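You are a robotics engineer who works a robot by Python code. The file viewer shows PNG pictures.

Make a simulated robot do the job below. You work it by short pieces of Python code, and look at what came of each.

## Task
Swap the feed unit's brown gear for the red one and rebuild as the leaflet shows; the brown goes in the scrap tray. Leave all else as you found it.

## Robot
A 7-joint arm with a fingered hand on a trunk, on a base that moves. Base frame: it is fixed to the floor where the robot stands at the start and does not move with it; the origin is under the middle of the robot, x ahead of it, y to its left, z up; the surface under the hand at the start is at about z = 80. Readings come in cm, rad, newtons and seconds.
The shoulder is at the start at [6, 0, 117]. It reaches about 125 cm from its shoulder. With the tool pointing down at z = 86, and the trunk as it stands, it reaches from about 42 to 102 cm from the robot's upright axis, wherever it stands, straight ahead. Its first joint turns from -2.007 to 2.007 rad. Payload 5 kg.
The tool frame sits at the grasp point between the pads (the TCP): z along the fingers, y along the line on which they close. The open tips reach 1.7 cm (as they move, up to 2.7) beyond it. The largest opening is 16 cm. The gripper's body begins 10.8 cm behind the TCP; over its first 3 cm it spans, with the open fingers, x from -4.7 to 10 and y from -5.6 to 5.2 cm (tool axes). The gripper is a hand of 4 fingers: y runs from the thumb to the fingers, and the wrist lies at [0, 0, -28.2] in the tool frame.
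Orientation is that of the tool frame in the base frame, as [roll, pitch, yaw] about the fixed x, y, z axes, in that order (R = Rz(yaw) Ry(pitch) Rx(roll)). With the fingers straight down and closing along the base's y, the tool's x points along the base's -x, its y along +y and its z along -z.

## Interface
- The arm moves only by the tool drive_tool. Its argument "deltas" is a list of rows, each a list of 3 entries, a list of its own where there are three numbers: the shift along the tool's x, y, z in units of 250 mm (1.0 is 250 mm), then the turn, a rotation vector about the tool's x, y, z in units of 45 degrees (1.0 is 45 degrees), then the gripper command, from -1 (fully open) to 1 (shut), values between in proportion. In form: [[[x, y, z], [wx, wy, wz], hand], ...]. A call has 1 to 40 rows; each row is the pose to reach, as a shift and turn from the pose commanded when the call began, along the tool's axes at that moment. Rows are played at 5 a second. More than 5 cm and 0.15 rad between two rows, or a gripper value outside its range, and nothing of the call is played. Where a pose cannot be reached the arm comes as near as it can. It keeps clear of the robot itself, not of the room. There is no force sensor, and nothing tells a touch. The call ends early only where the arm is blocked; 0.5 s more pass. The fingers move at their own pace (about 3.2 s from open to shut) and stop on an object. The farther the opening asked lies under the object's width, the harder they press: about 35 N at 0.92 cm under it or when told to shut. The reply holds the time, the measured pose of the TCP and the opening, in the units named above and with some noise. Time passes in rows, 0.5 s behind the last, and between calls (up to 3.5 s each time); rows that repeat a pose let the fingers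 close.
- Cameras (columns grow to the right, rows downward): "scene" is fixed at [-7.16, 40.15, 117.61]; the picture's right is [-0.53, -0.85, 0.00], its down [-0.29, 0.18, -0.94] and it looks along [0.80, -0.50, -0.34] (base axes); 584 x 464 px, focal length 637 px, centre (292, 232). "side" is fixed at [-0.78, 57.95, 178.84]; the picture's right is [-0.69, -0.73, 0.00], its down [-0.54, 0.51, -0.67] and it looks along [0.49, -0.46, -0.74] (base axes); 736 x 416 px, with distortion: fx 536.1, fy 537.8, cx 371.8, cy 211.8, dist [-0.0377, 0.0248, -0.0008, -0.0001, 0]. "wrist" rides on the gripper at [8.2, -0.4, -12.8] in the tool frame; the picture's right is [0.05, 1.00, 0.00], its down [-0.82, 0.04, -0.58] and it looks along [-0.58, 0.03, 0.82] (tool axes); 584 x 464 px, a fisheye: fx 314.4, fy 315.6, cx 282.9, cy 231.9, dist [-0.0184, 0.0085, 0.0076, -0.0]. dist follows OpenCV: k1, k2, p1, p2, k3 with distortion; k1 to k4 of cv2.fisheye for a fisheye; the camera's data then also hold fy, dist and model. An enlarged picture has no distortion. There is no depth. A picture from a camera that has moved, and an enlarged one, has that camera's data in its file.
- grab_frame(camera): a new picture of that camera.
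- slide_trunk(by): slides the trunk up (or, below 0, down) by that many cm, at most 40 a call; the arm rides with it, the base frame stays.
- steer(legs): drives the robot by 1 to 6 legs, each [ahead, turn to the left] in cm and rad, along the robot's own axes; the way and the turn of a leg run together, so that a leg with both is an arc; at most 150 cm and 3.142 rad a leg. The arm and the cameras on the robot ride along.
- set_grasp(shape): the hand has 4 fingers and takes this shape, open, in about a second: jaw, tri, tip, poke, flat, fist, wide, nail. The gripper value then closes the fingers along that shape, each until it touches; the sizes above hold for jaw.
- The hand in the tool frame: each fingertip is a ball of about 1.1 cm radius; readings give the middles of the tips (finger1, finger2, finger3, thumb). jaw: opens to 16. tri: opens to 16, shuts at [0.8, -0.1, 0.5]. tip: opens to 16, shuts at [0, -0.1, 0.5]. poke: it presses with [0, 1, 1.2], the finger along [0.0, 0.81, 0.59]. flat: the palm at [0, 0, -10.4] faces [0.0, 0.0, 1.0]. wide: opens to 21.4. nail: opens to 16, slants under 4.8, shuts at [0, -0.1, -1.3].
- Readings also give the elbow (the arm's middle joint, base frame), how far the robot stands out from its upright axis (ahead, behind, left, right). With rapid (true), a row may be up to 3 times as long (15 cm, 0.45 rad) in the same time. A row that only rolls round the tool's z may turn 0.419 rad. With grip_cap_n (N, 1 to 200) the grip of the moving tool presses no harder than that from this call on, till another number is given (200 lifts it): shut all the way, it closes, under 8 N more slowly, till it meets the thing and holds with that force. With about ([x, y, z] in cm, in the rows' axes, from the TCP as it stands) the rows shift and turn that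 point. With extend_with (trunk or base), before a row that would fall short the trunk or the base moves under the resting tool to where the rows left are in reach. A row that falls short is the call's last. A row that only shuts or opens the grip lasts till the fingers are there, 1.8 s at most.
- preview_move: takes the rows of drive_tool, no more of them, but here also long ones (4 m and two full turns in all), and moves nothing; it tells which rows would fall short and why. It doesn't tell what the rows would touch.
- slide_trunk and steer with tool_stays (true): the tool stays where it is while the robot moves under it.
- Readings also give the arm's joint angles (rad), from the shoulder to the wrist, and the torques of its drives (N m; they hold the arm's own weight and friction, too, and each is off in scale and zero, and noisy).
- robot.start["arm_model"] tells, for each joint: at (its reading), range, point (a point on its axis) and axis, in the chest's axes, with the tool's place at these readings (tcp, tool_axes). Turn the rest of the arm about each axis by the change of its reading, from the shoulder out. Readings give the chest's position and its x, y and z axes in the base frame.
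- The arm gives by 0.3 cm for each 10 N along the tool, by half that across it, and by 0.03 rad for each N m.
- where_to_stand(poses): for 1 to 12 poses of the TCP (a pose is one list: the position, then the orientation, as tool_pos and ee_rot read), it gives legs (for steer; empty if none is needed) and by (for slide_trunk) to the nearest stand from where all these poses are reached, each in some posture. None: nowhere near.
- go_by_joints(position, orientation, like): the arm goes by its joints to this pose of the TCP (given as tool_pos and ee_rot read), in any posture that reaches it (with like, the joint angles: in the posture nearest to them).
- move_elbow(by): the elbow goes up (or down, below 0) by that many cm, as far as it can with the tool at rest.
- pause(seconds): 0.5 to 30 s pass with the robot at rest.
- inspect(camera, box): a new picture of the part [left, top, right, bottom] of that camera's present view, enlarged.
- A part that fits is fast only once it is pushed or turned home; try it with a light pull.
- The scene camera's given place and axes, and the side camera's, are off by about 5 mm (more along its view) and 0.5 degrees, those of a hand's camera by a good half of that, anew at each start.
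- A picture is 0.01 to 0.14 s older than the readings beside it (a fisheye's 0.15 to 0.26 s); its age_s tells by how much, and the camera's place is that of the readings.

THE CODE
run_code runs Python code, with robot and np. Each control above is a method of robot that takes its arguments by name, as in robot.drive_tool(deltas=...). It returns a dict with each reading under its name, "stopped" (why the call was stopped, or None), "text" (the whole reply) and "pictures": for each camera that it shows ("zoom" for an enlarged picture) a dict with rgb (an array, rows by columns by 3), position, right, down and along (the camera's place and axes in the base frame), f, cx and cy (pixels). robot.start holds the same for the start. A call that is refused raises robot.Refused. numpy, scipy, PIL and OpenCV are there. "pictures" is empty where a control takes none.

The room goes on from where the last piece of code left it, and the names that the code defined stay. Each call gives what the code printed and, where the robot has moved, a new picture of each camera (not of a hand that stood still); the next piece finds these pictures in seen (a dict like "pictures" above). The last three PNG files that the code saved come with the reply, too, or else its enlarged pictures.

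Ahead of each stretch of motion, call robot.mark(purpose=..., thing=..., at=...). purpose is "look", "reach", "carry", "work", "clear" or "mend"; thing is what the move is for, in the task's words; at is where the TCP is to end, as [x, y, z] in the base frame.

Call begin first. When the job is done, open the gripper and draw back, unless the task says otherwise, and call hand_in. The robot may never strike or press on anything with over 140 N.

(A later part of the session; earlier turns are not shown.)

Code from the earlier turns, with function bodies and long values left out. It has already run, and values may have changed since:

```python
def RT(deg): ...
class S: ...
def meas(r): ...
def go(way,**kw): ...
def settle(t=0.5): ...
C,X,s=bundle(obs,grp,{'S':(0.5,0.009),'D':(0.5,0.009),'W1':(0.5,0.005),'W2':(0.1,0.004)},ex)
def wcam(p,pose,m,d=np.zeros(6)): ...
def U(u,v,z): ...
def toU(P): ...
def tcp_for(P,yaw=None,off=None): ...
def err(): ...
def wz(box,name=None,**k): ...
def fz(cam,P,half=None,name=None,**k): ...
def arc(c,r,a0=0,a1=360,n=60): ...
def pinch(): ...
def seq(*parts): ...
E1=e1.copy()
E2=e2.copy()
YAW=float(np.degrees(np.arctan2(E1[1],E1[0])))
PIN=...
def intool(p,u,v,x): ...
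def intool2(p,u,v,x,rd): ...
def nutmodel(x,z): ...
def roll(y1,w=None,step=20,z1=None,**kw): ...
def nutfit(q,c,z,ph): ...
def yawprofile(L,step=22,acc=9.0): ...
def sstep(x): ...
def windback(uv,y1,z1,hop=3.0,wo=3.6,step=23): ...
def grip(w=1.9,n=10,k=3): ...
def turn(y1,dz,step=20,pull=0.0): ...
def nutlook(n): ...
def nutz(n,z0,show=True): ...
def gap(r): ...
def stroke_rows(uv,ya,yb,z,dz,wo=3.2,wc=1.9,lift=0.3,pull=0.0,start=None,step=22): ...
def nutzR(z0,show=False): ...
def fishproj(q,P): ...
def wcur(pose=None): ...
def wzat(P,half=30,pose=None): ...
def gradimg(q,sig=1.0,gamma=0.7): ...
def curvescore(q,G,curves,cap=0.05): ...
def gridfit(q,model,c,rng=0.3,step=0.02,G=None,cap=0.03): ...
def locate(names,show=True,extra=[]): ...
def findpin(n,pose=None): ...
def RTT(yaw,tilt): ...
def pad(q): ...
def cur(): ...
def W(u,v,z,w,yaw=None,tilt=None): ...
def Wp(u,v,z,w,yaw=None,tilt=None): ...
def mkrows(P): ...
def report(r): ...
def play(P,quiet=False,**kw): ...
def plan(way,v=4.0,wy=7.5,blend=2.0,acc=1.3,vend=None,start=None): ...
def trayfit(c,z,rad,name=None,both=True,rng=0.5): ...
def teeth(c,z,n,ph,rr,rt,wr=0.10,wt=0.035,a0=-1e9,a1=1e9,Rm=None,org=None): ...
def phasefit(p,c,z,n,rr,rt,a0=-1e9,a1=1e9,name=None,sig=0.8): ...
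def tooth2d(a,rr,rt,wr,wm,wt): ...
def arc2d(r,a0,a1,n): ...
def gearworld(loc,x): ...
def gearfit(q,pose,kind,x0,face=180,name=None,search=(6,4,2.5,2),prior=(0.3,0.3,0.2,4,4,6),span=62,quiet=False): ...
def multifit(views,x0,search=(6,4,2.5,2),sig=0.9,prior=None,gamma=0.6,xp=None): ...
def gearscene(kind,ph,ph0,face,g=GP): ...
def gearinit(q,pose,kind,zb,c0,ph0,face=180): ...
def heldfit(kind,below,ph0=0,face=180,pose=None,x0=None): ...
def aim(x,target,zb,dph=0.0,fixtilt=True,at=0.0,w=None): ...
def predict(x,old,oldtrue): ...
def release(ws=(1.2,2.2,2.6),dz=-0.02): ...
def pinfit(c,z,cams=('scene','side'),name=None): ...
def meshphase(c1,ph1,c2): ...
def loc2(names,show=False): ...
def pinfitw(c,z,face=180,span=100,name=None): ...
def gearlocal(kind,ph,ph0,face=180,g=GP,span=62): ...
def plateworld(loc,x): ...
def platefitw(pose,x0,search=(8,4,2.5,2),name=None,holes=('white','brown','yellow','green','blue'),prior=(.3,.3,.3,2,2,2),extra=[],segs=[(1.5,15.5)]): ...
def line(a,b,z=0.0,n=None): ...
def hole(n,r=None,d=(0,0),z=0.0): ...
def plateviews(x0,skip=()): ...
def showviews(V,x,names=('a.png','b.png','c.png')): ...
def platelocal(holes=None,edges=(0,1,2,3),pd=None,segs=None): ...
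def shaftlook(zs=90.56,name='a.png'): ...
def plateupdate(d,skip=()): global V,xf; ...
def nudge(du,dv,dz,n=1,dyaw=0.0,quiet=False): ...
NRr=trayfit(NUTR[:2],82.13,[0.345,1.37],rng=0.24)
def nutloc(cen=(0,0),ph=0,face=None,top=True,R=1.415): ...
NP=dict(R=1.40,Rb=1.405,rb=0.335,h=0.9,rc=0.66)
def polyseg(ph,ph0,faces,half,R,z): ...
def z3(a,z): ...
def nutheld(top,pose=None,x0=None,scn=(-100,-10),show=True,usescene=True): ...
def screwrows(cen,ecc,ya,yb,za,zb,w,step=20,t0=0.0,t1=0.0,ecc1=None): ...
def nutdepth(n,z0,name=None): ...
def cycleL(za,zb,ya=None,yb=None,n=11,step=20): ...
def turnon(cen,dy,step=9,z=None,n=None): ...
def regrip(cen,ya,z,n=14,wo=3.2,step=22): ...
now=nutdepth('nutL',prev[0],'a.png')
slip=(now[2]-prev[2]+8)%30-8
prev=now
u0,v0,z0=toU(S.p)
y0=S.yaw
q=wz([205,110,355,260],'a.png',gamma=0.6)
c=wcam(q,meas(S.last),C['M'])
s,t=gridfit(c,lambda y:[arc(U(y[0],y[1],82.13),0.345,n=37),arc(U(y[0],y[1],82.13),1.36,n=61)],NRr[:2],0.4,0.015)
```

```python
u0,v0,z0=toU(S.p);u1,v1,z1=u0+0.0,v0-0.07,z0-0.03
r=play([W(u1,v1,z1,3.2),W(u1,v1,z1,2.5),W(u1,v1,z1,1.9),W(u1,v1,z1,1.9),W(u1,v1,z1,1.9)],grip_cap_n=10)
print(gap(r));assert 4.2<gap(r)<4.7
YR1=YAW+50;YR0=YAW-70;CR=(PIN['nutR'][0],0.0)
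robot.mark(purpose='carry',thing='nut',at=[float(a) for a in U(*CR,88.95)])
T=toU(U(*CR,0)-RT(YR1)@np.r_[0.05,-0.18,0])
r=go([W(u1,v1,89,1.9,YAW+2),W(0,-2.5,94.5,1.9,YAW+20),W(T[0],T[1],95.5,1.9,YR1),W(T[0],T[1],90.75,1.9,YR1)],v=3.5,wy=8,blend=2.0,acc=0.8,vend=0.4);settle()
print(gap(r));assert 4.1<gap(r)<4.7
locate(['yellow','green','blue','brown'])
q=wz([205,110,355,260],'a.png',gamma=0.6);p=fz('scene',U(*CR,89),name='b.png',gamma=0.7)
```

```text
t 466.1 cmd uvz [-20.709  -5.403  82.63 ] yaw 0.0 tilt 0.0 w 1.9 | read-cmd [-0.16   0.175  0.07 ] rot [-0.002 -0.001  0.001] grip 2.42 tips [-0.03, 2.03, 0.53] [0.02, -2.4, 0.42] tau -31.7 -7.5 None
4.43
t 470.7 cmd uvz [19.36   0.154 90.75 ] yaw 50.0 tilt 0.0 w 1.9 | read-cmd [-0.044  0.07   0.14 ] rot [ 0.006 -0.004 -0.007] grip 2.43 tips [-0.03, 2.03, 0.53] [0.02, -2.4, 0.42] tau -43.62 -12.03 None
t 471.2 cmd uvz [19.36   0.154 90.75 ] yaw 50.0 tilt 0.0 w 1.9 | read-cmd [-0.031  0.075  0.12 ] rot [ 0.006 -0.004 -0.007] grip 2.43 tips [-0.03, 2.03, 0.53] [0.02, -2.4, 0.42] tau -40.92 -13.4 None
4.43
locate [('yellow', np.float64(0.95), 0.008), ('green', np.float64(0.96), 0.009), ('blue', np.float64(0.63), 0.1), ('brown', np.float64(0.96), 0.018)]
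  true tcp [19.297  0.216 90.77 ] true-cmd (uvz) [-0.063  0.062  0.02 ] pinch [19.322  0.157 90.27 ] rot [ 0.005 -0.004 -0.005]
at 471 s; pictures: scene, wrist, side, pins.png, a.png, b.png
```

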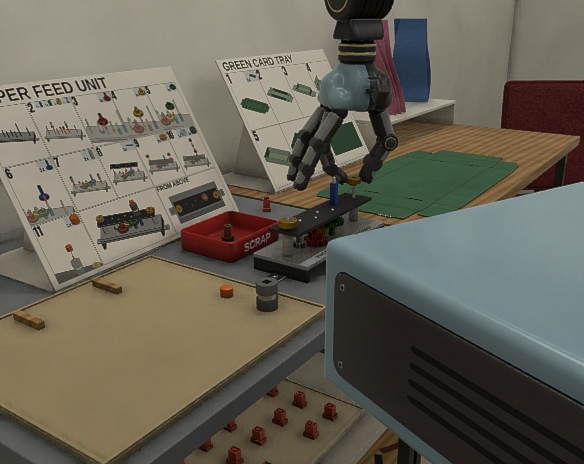

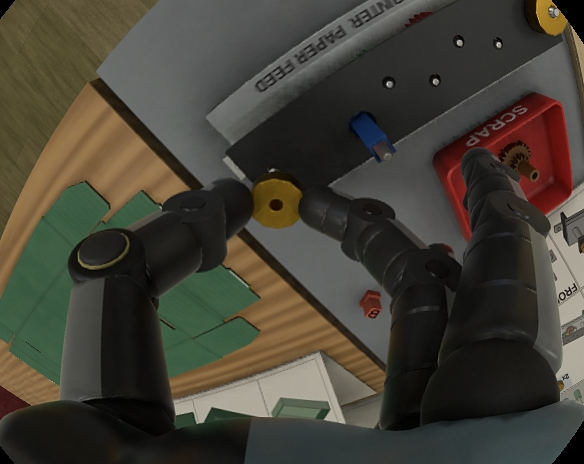

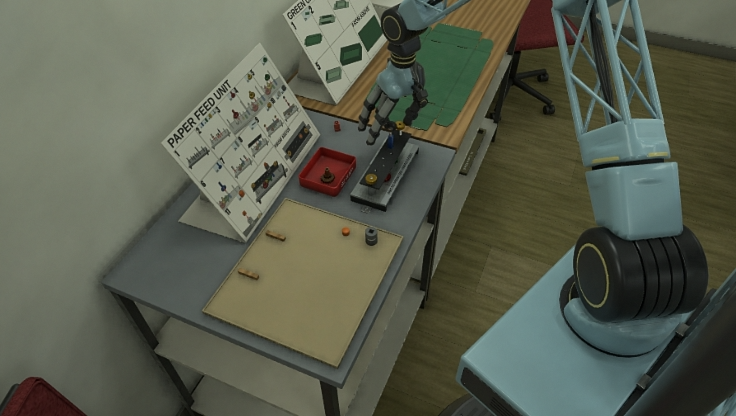

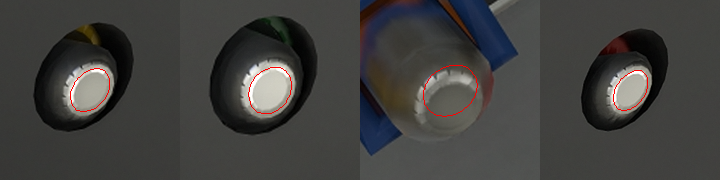

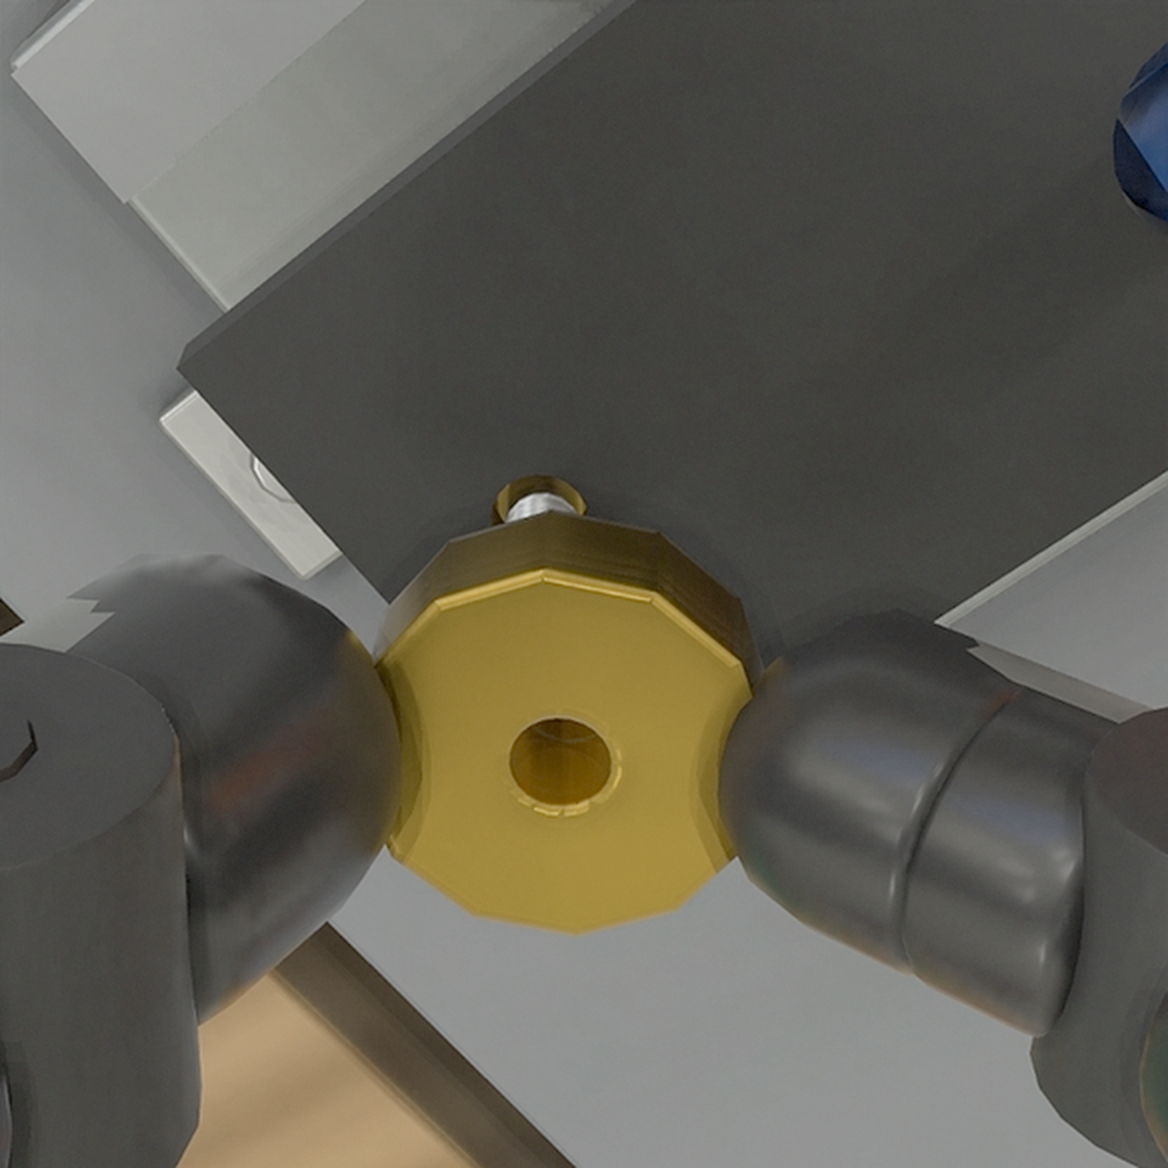

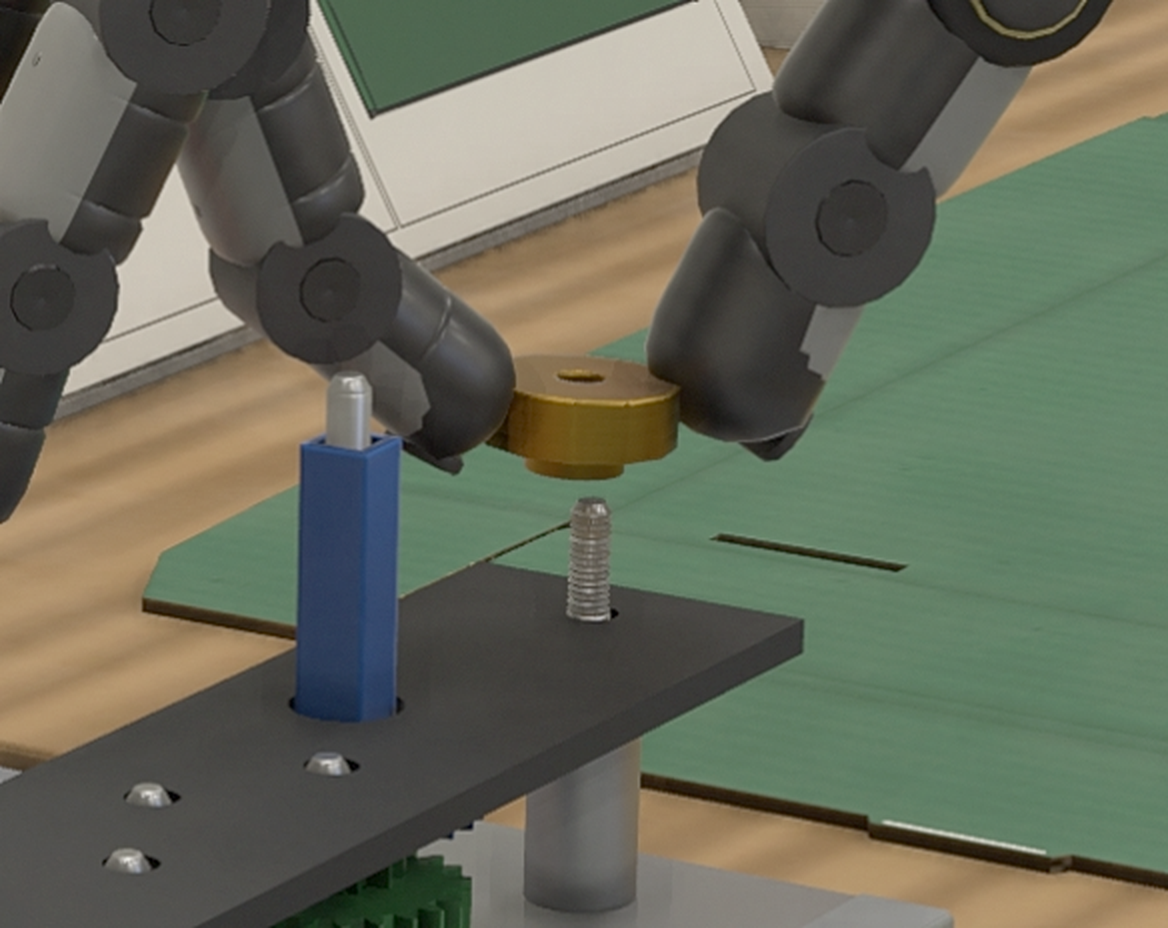

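```python
NP['rc']=0.70
locate(['yellow','green','brown','white'],show=False)
xn,bot=nutheld(90.2,scn=(-55,65))
a=np.array(aim(xn,CR,88.60+1.285,at=-1.285));print(toU(a[:3]),a[5])
```

```text
locate [('yellow', np.float64(0.95), 0.012), ('green', np.float64(0.95), 0.002), ('brown', np.float64(0.96), 0.005), ('white', np.float64(0.96), 0.008)]
  true tcp [19.276  0.237 90.73 ] true-cmd (uvz) [-0.085  0.083 -0.02 ] pinch [19.301  0.179 90.23 ] rot [ 0.004 -0.005 -0.004]
  nut wrist [19.418  0.193 90.2    1.352  2.401 26.01 ] 
   joint [19.402  0.174 90.245  1.708  2.928 26.297] [(0.2, 0.94), (0.4, 0.8)] tcp above top 0.485 bottom [19.337  0.213 88.962]
[19.411  0.007 90.381] 3.340664673253019
at 471 s; pictures: a.png, b.png
```

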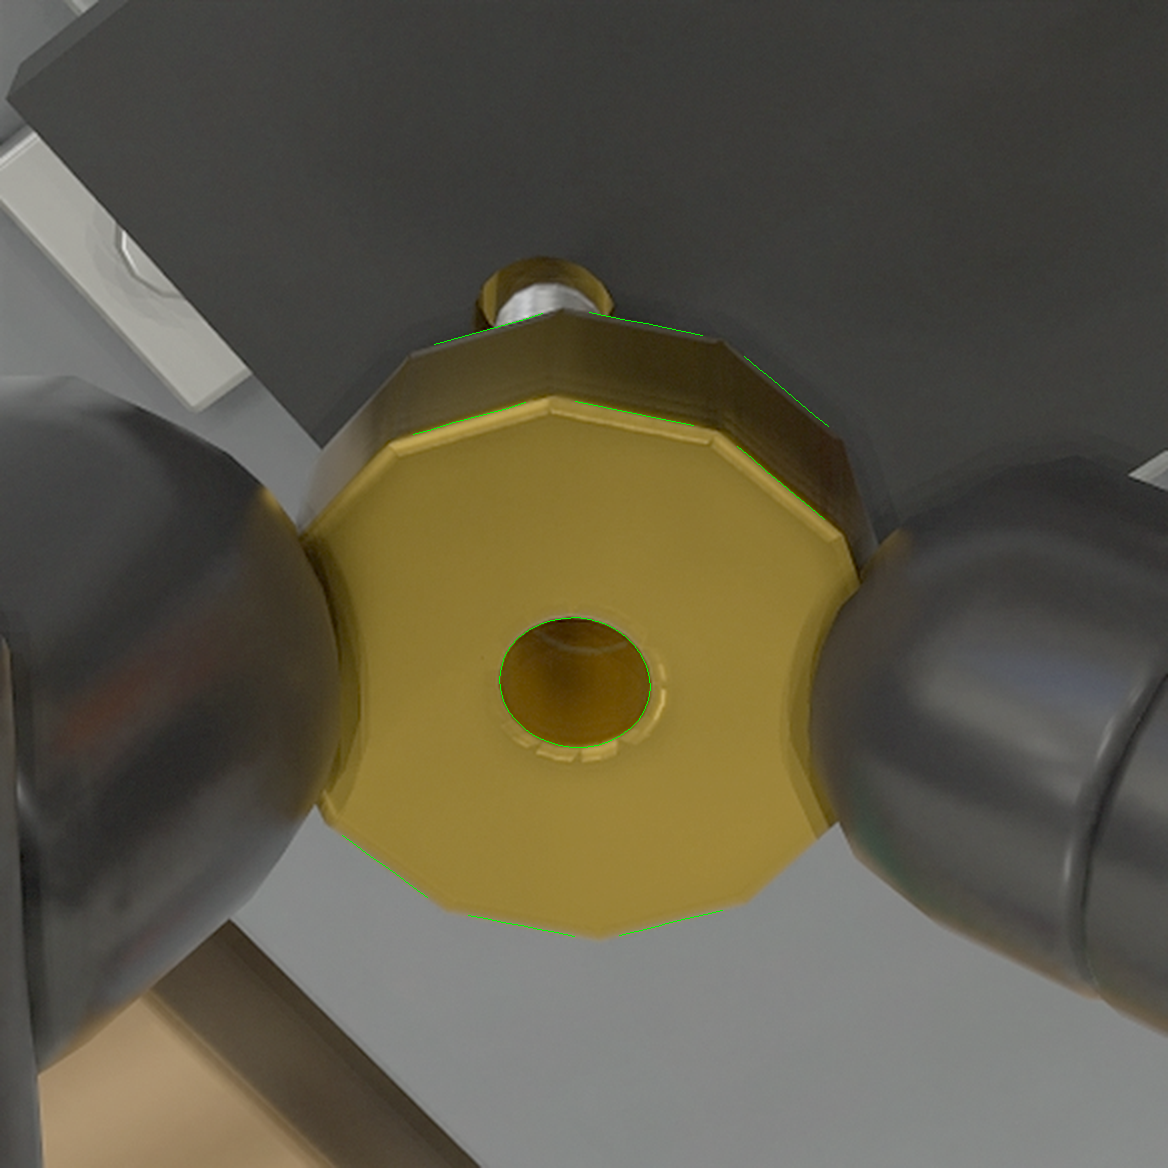

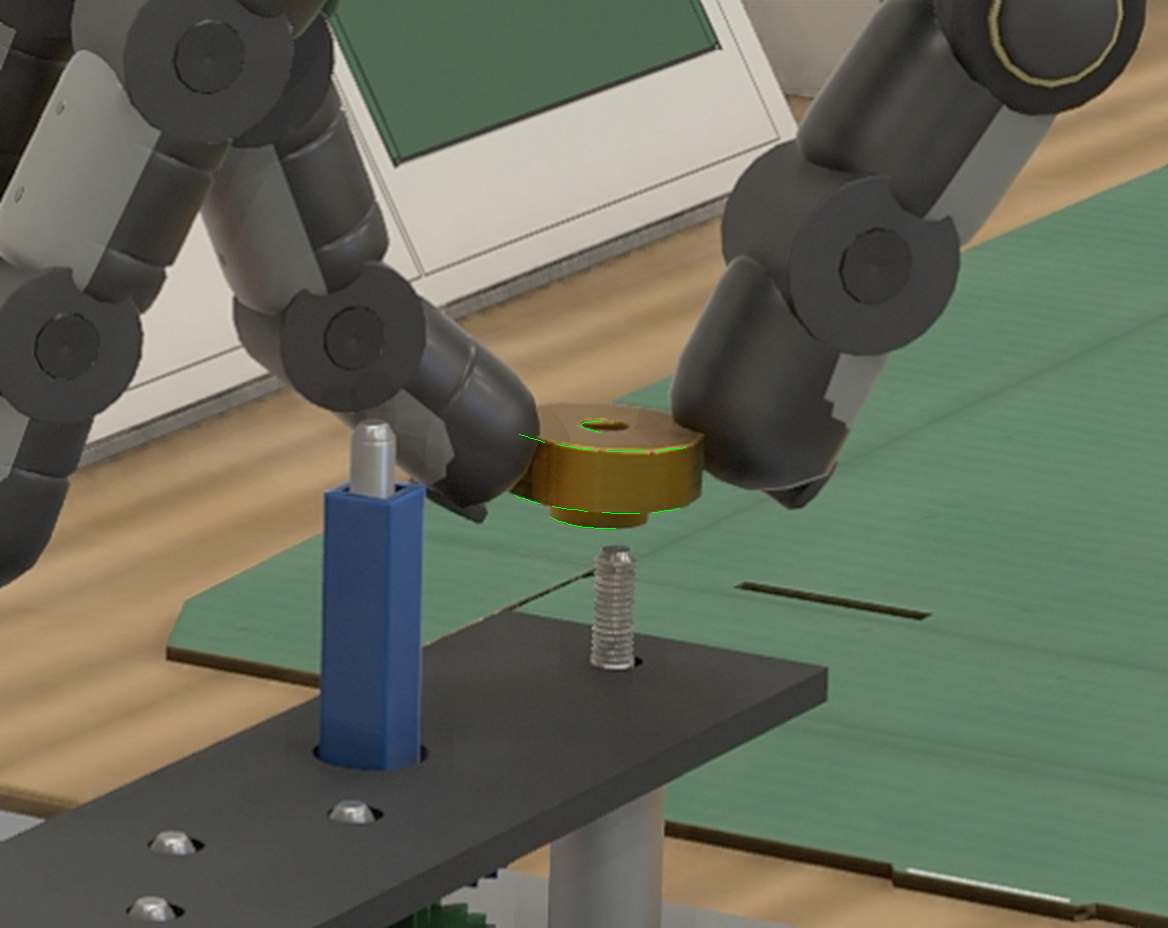

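```python
a[5]=3.0;TILT=3.0
ot=S.true;c0=cur();r=play([c0+(a-c0)*f for f in(0.35,0.75,1.0)]);settle()
locate(['yellow','green','brown','white'],show=False)
xp_=predict(xn,None,ot);xn,bot=nutheld(xp_[2],x0=xp_,scn=(-45,65))
e=np.array(CR)-bot[:2];print('off',e,S.last['fingertips'])
if np.hypot(*e)<0.15 and bot[2]>88.5:
    ot=S.true;c0=cur();dd=np.r_[e[0]*E1+e[1]*E2,0,0,0];dz=np.r_[0,0,88.0-bot[2],0,0,0]
    play([c0+dd+dz*f for f in(0.05,0.3,0.7,1.0)]);settle()
    locate(['yellow','green','brown','white'],show=False)
    xp_=predict(xn,None,ot);xn,bot=nutheld(xp_[2],x0=xp_,scn=(-45,65))
```

```text
t 472.3 cmd uvz [19.411  0.007 90.381] yaw 50.0 tilt 3.0 w 1.9 | read-cmd [-0.015  0.149 -0.101] rot [ 0.004  0.002 -0.003] grip 2.43 tips [-0.03, 2.03, 0.53] [0.02, -2.4, 0.42] tau -42.29 -13.34 None
t 472.8 cmd uvz [19.411  0.007 90.381] yaw 50.0 tilt 3.0 w 1.9 | read-cmd [-0.019  0.14  -0.111] rot [ 0.004  0.002 -0.003] grip 2.43 tips [-0.03, 2.03, 0.53] [0.02, -2.4, 0.42] tau -43.08 -12.52 None
locate [('yellow', np.float64(0.94), 0.007), ('green', np.float64(0.92), 0.003), ('brown', np.float64(0.94), 0.004), ('white', np.float64(0.97), 0.003)]
  true tcp [19.415  0.048 90.174] true-cmd (uvz) [ 0.004  0.04  -0.207] pinch [19.46  -0.031 89.678] rot [-0.048  0.017 -0.002]
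  nut wrist [19.568 -0.027 89.677 -0.85   0.557 26.541] 
   joint [19.545 -0.049 89.735 -0.788  1.009 26.471] [(0.23, 0.99), (0.44, 0.69)] tcp above top 0.439 bottom [19.522 -0.067 88.451]
off [-0.056  0.067] [[2.93, 9.9, 0.38], [-0.03, 2.03, 0.53], [-2.98, 9.47, 0.4], [0.02, -2.4, 0.42]]
at 473 s; pictures: scene, wrist, side, a.png, b.png
```

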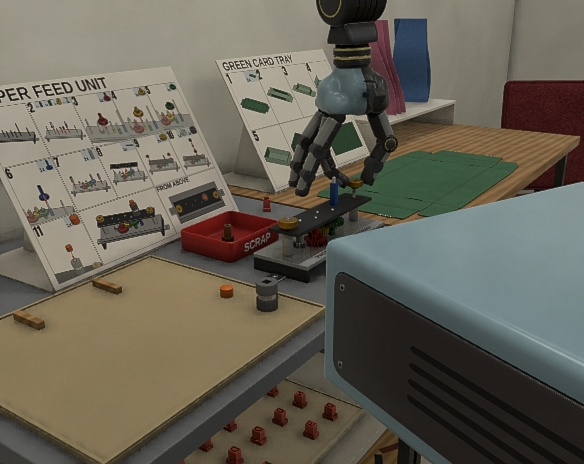

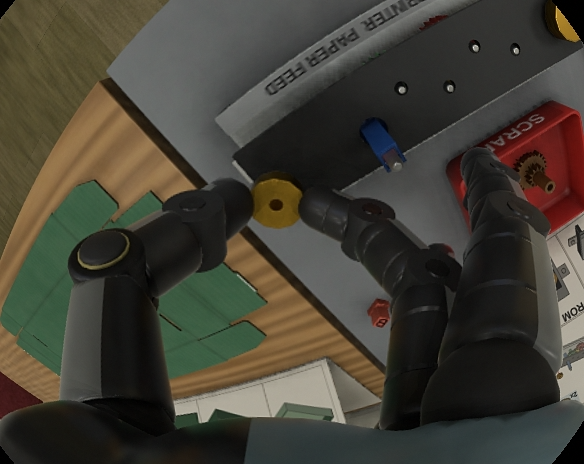

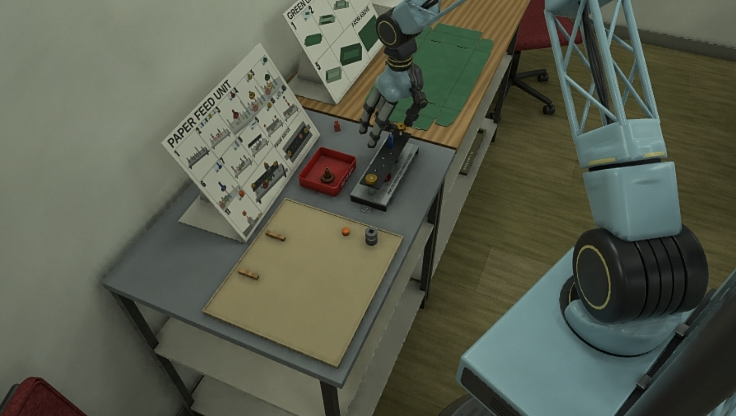

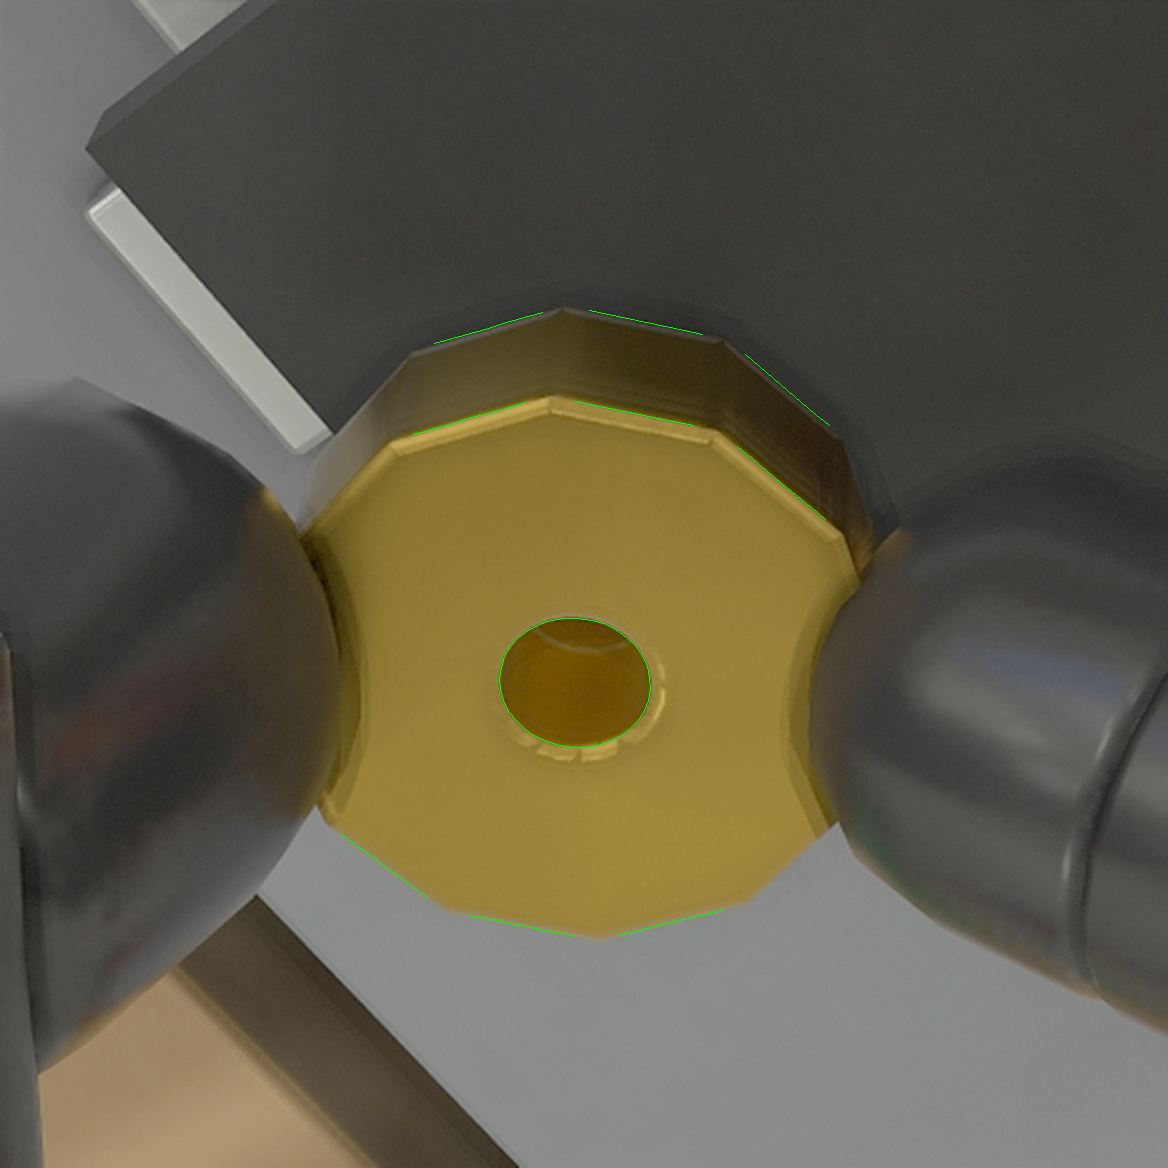

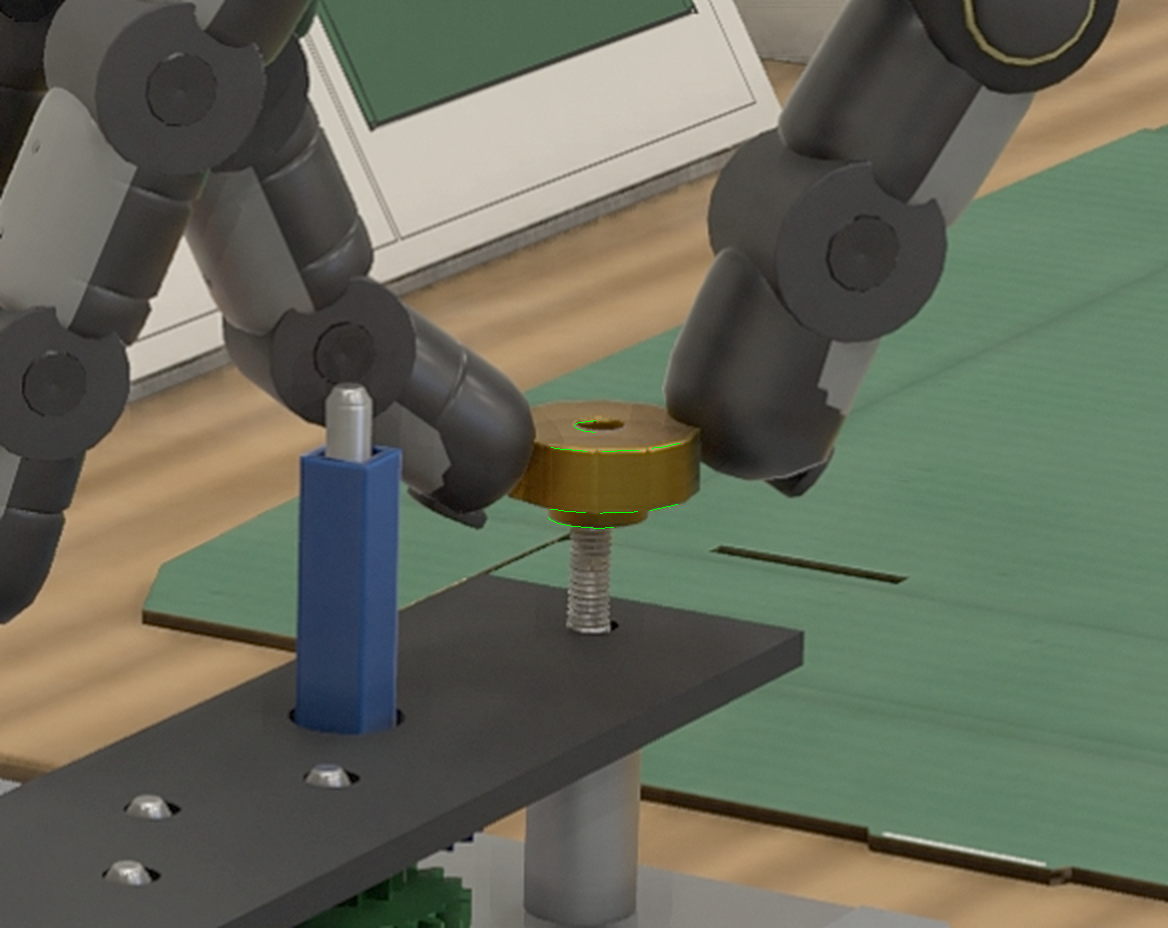

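```python
ot=S.true;c0=cur();dd=np.r_[e[0]*E1+e[1]*E2,0,0,0];dz=np.r_[0,0,87.9-bot[2],0,0,0]
play([c0+dd+dz*f for f in(0.0,0.25,0.65,1.0)]);settle()
locate(['yellow','green','brown','white'],show=False)
xp_=predict(xn,None,ot);xn,bot=nutheld(xp_[2],x0=xp_,scn=(-45,65))
if abs(toU(S.true[0])[2]-xn[2]-0.45)<0.12 and bot[2]<88.15:
    e=np.clip(np.array(CR)-xn[:2],-.05,.05);ot=S.true;c0=cur();dd=np.r_[e[0]*E1+e[1]*E2,0,0,0];dz=np.r_[0,0,88.52-xn[2],0,0,0]
    play([c0+dd+dz*f for f in(0.15,0.45,0.75,0.93,1.0)]);settle()
    locate(['yellow','green','brown','white'],show=False)
    xp_=predict(xn,None,ot);xn,bot=nutheld(xp_[2],x0=xp_,scn=(-45,65))
```

```text
t 473.8 cmd uvz [19.355  0.074 89.831] yaw 50.0 tilt 3.0 w 1.9 | read-cmd [-0.128  0.068 -0.191] rot [ 0.004  0.002 -0.003] grip 2.43 tips [-0.03, 2.03, 0.53] [0.02, -2.4, 0.42] tau -44.19 -11.64 None
t 474.3 cmd uvz [19.355  0.074 89.831] yaw 50.0 tilt 3.0 w 1.9 | read-cmd [-0.132  0.059 -0.161] rot [ 0.004  0.002 -0.003] grip 2.43 tips [-0.03, 2.03, 0.53] [0.02, -2.4, 0.42] tau -43.81 -12.4 None
locate [('yellow', np.float64(0.94), 0.007), ('green', np.float64(0.9), 0.002), ('brown', np.float64(0.96), 0.004), ('white', np.float64(0.96), 0.005)]
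  true tcp [19.291  0.15  89.608] true-cmd (uvz) [-0.064  0.075 -0.223] pinch [19.336  0.071 89.111] rot [-0.048  0.017 -0.002]
  nut wrist [19.444  0.072 89.106 -0.678  0.753 26.465] 
   joint [19.419  0.046 89.174 -0.666  1.282 26.516] [(0.2, 1.0), (0.45, 0.71)] tcp above top 0.433 bottom [19.39   0.031 87.89 ]
t 475.5 cmd uvz [19.402  0.028 89.176] yaw 50.0 tilt 3.0 w 1.9 | read-cmd [ 0.044  0.019 -0.146] rot [ 0.004  0.002 -0.003] grip 2.36 tips [-0.03, 2.03, 0.53] [0.02, -2.4, 0.42] tau -42.25 -12.56 None
t 476.0 cmd uvz [19.402  0.028 89.176] yaw 50.0 tilt 3.0 w 1.9 | read-cmd [ 0.05   0.006 -0.096] rot [ 0.003  0.    -0.003] grip 2.22 tips [-0.01, 2.0, 0.63] [-0.04, -2.28, 0.39] tau -41.13 -12.35 None
locate [('yellow', np.float64(0.91), 0.007), ('green', np.float64(0.95), 0.006), ('brown', np.float64(0.95), 0.007), ('white', np.float64(0.96), 0.004)]
  true tcp [19.332  0.057 89.079] true-cmd (uvz) [-0.071  0.028 -0.097] pinch [19.377 -0.021 88.583] rot [-0.047  0.015 -0.002]
  nut wrist [19.48   0.004 88.542  0.045  0.552 26.595] 
   joint [19.474 -0.003 88.559  0.048  0.654 26.637] [(0.21, 1.0), (0.38, 0.81)] tcp above top 0.52 bottom [19.459 -0.002 87.274]
at 476 s; pictures: scene, wrist, side, a.png, b.png
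```

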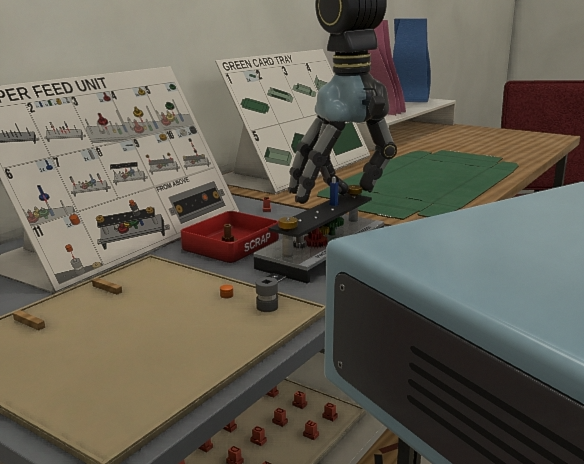

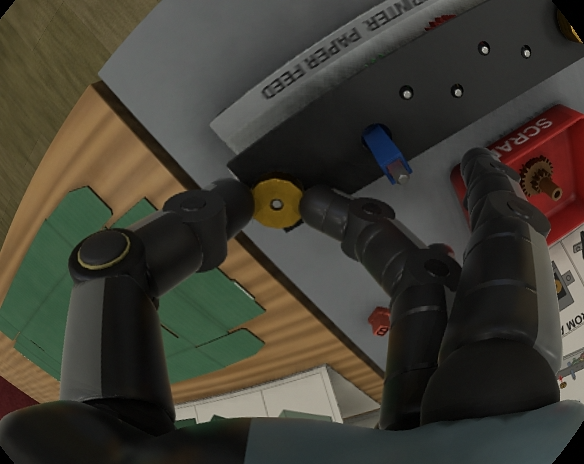

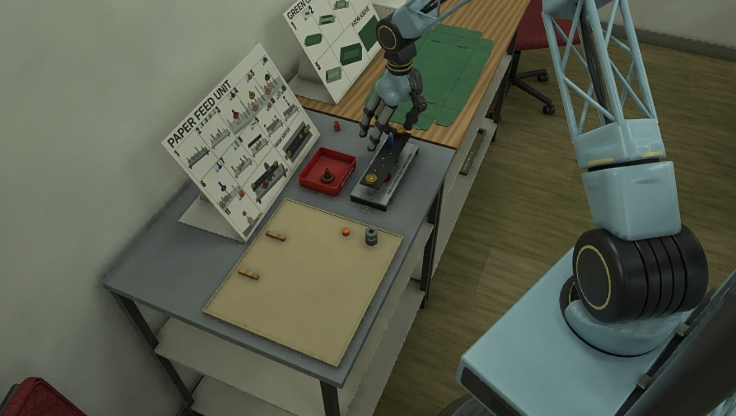

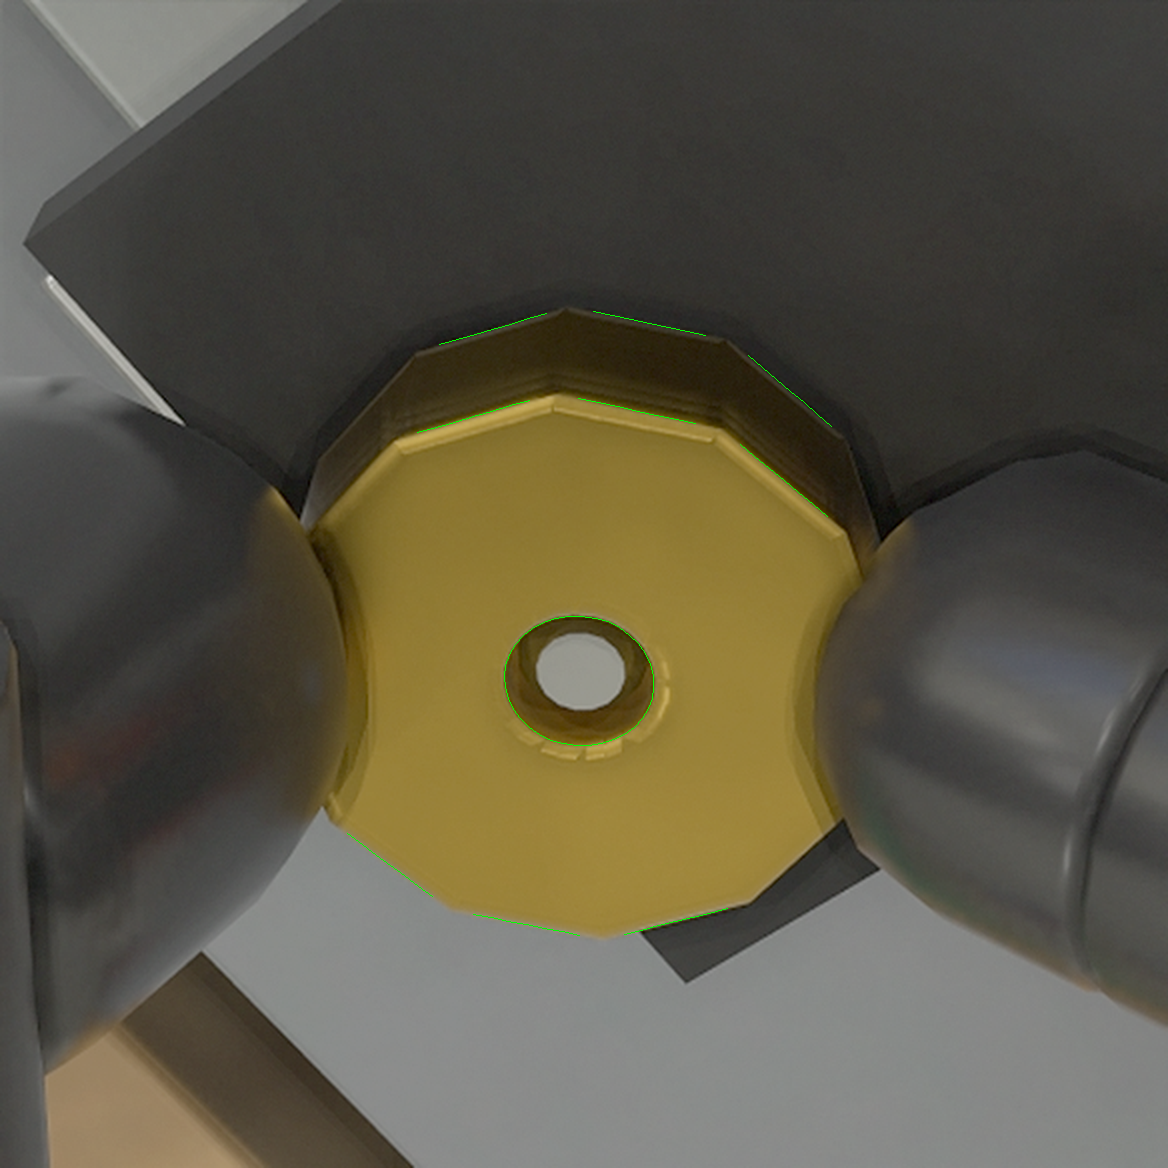

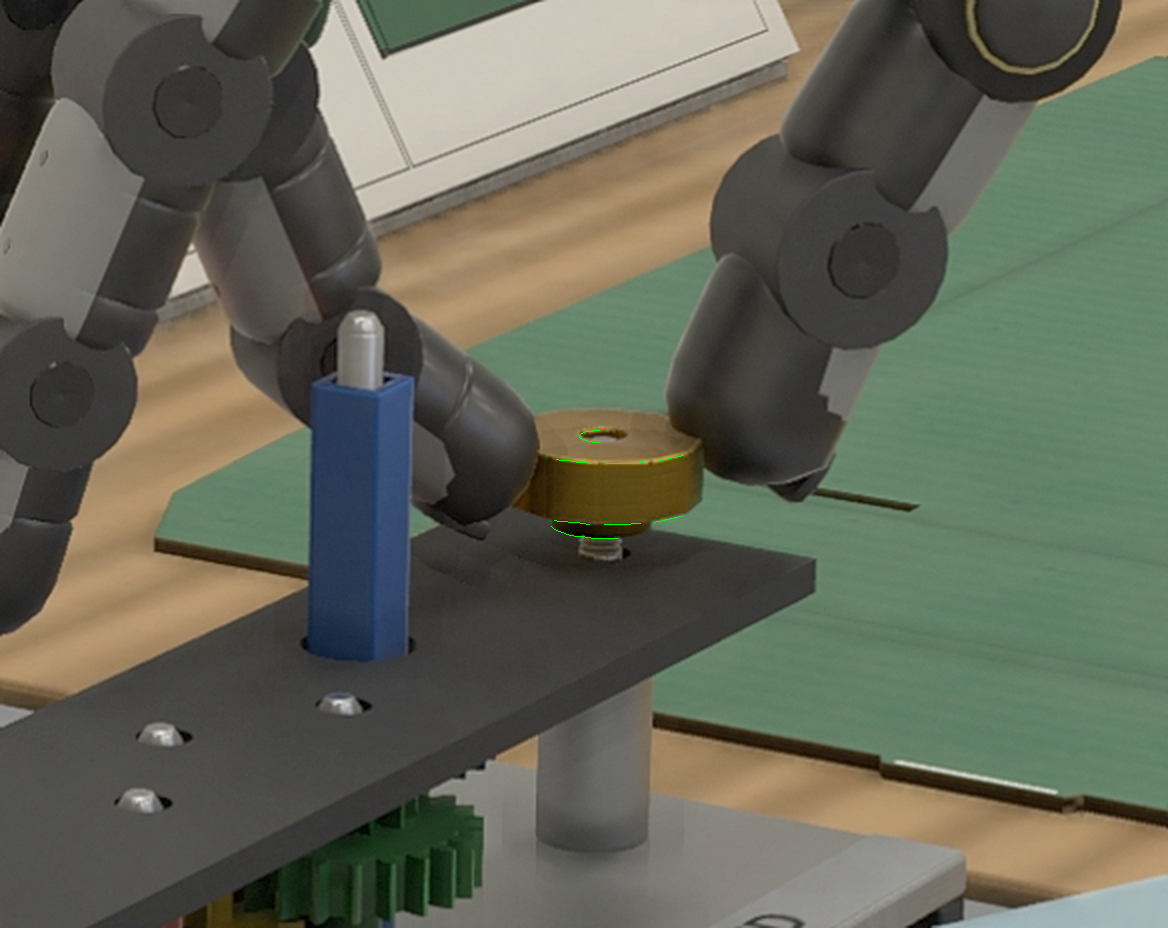

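```python
import inspect as _i
print(S.p,toU(S.p),S.yaw,S.tilt,YR1,YR0,YAW,TILT)
```

```text
[ 75.055 -23.757  89.176] [19.402  0.028 89.176] -16.669388890545562 3.0 -16.669388890545562 -136.66938889054558 -66.66938889054556 3.0
at 476 s; pictures: none, as the robot has not moved
```

```python
robot.mark(purpose='work',thing='nut',at=list(map(float,U(*CR,88.8))))
z0=S.p[2]
ecc=(RT(S.yaw).T@(U(*CR,0)-S.p))[:2];print(ecc)
r=play(screwrows(CR,ecc,S.yaw,YR0,z0-0.03,z0-0.1,1.9,step=14,t0=S.tilt,t1=0,ecc1=(0.06,-0.15)),rapid=True); TILT=0
print(gap(r),nutzR(88.52,True));nutdepth('nutR',88.52,'a.png')
```

```text
[-0.019 -0.067]
t 478.3 cmd uvz [19.627 -0.005 89.076] yaw -70.0 tilt 0.0 w 1.9 | read-cmd [-0.068  0.036  0.084] rot [ 0.008  0.002 -0.012] grip 2.17 tips [-0.01, 2.0, 0.63] [-0.04, -2.28, 0.39] tau -41.9 -12.85 None
4.279999999999999 (88.541, 0.42, 0.78)
  nut top 88.559 phase 27.7 in hand 7.7 [(0.25, 0.94)] stud in tool [-0.07 -0.1 ] gap 4.28
at 478 s; pictures: scene, wrist, side, b.png, a.png
```

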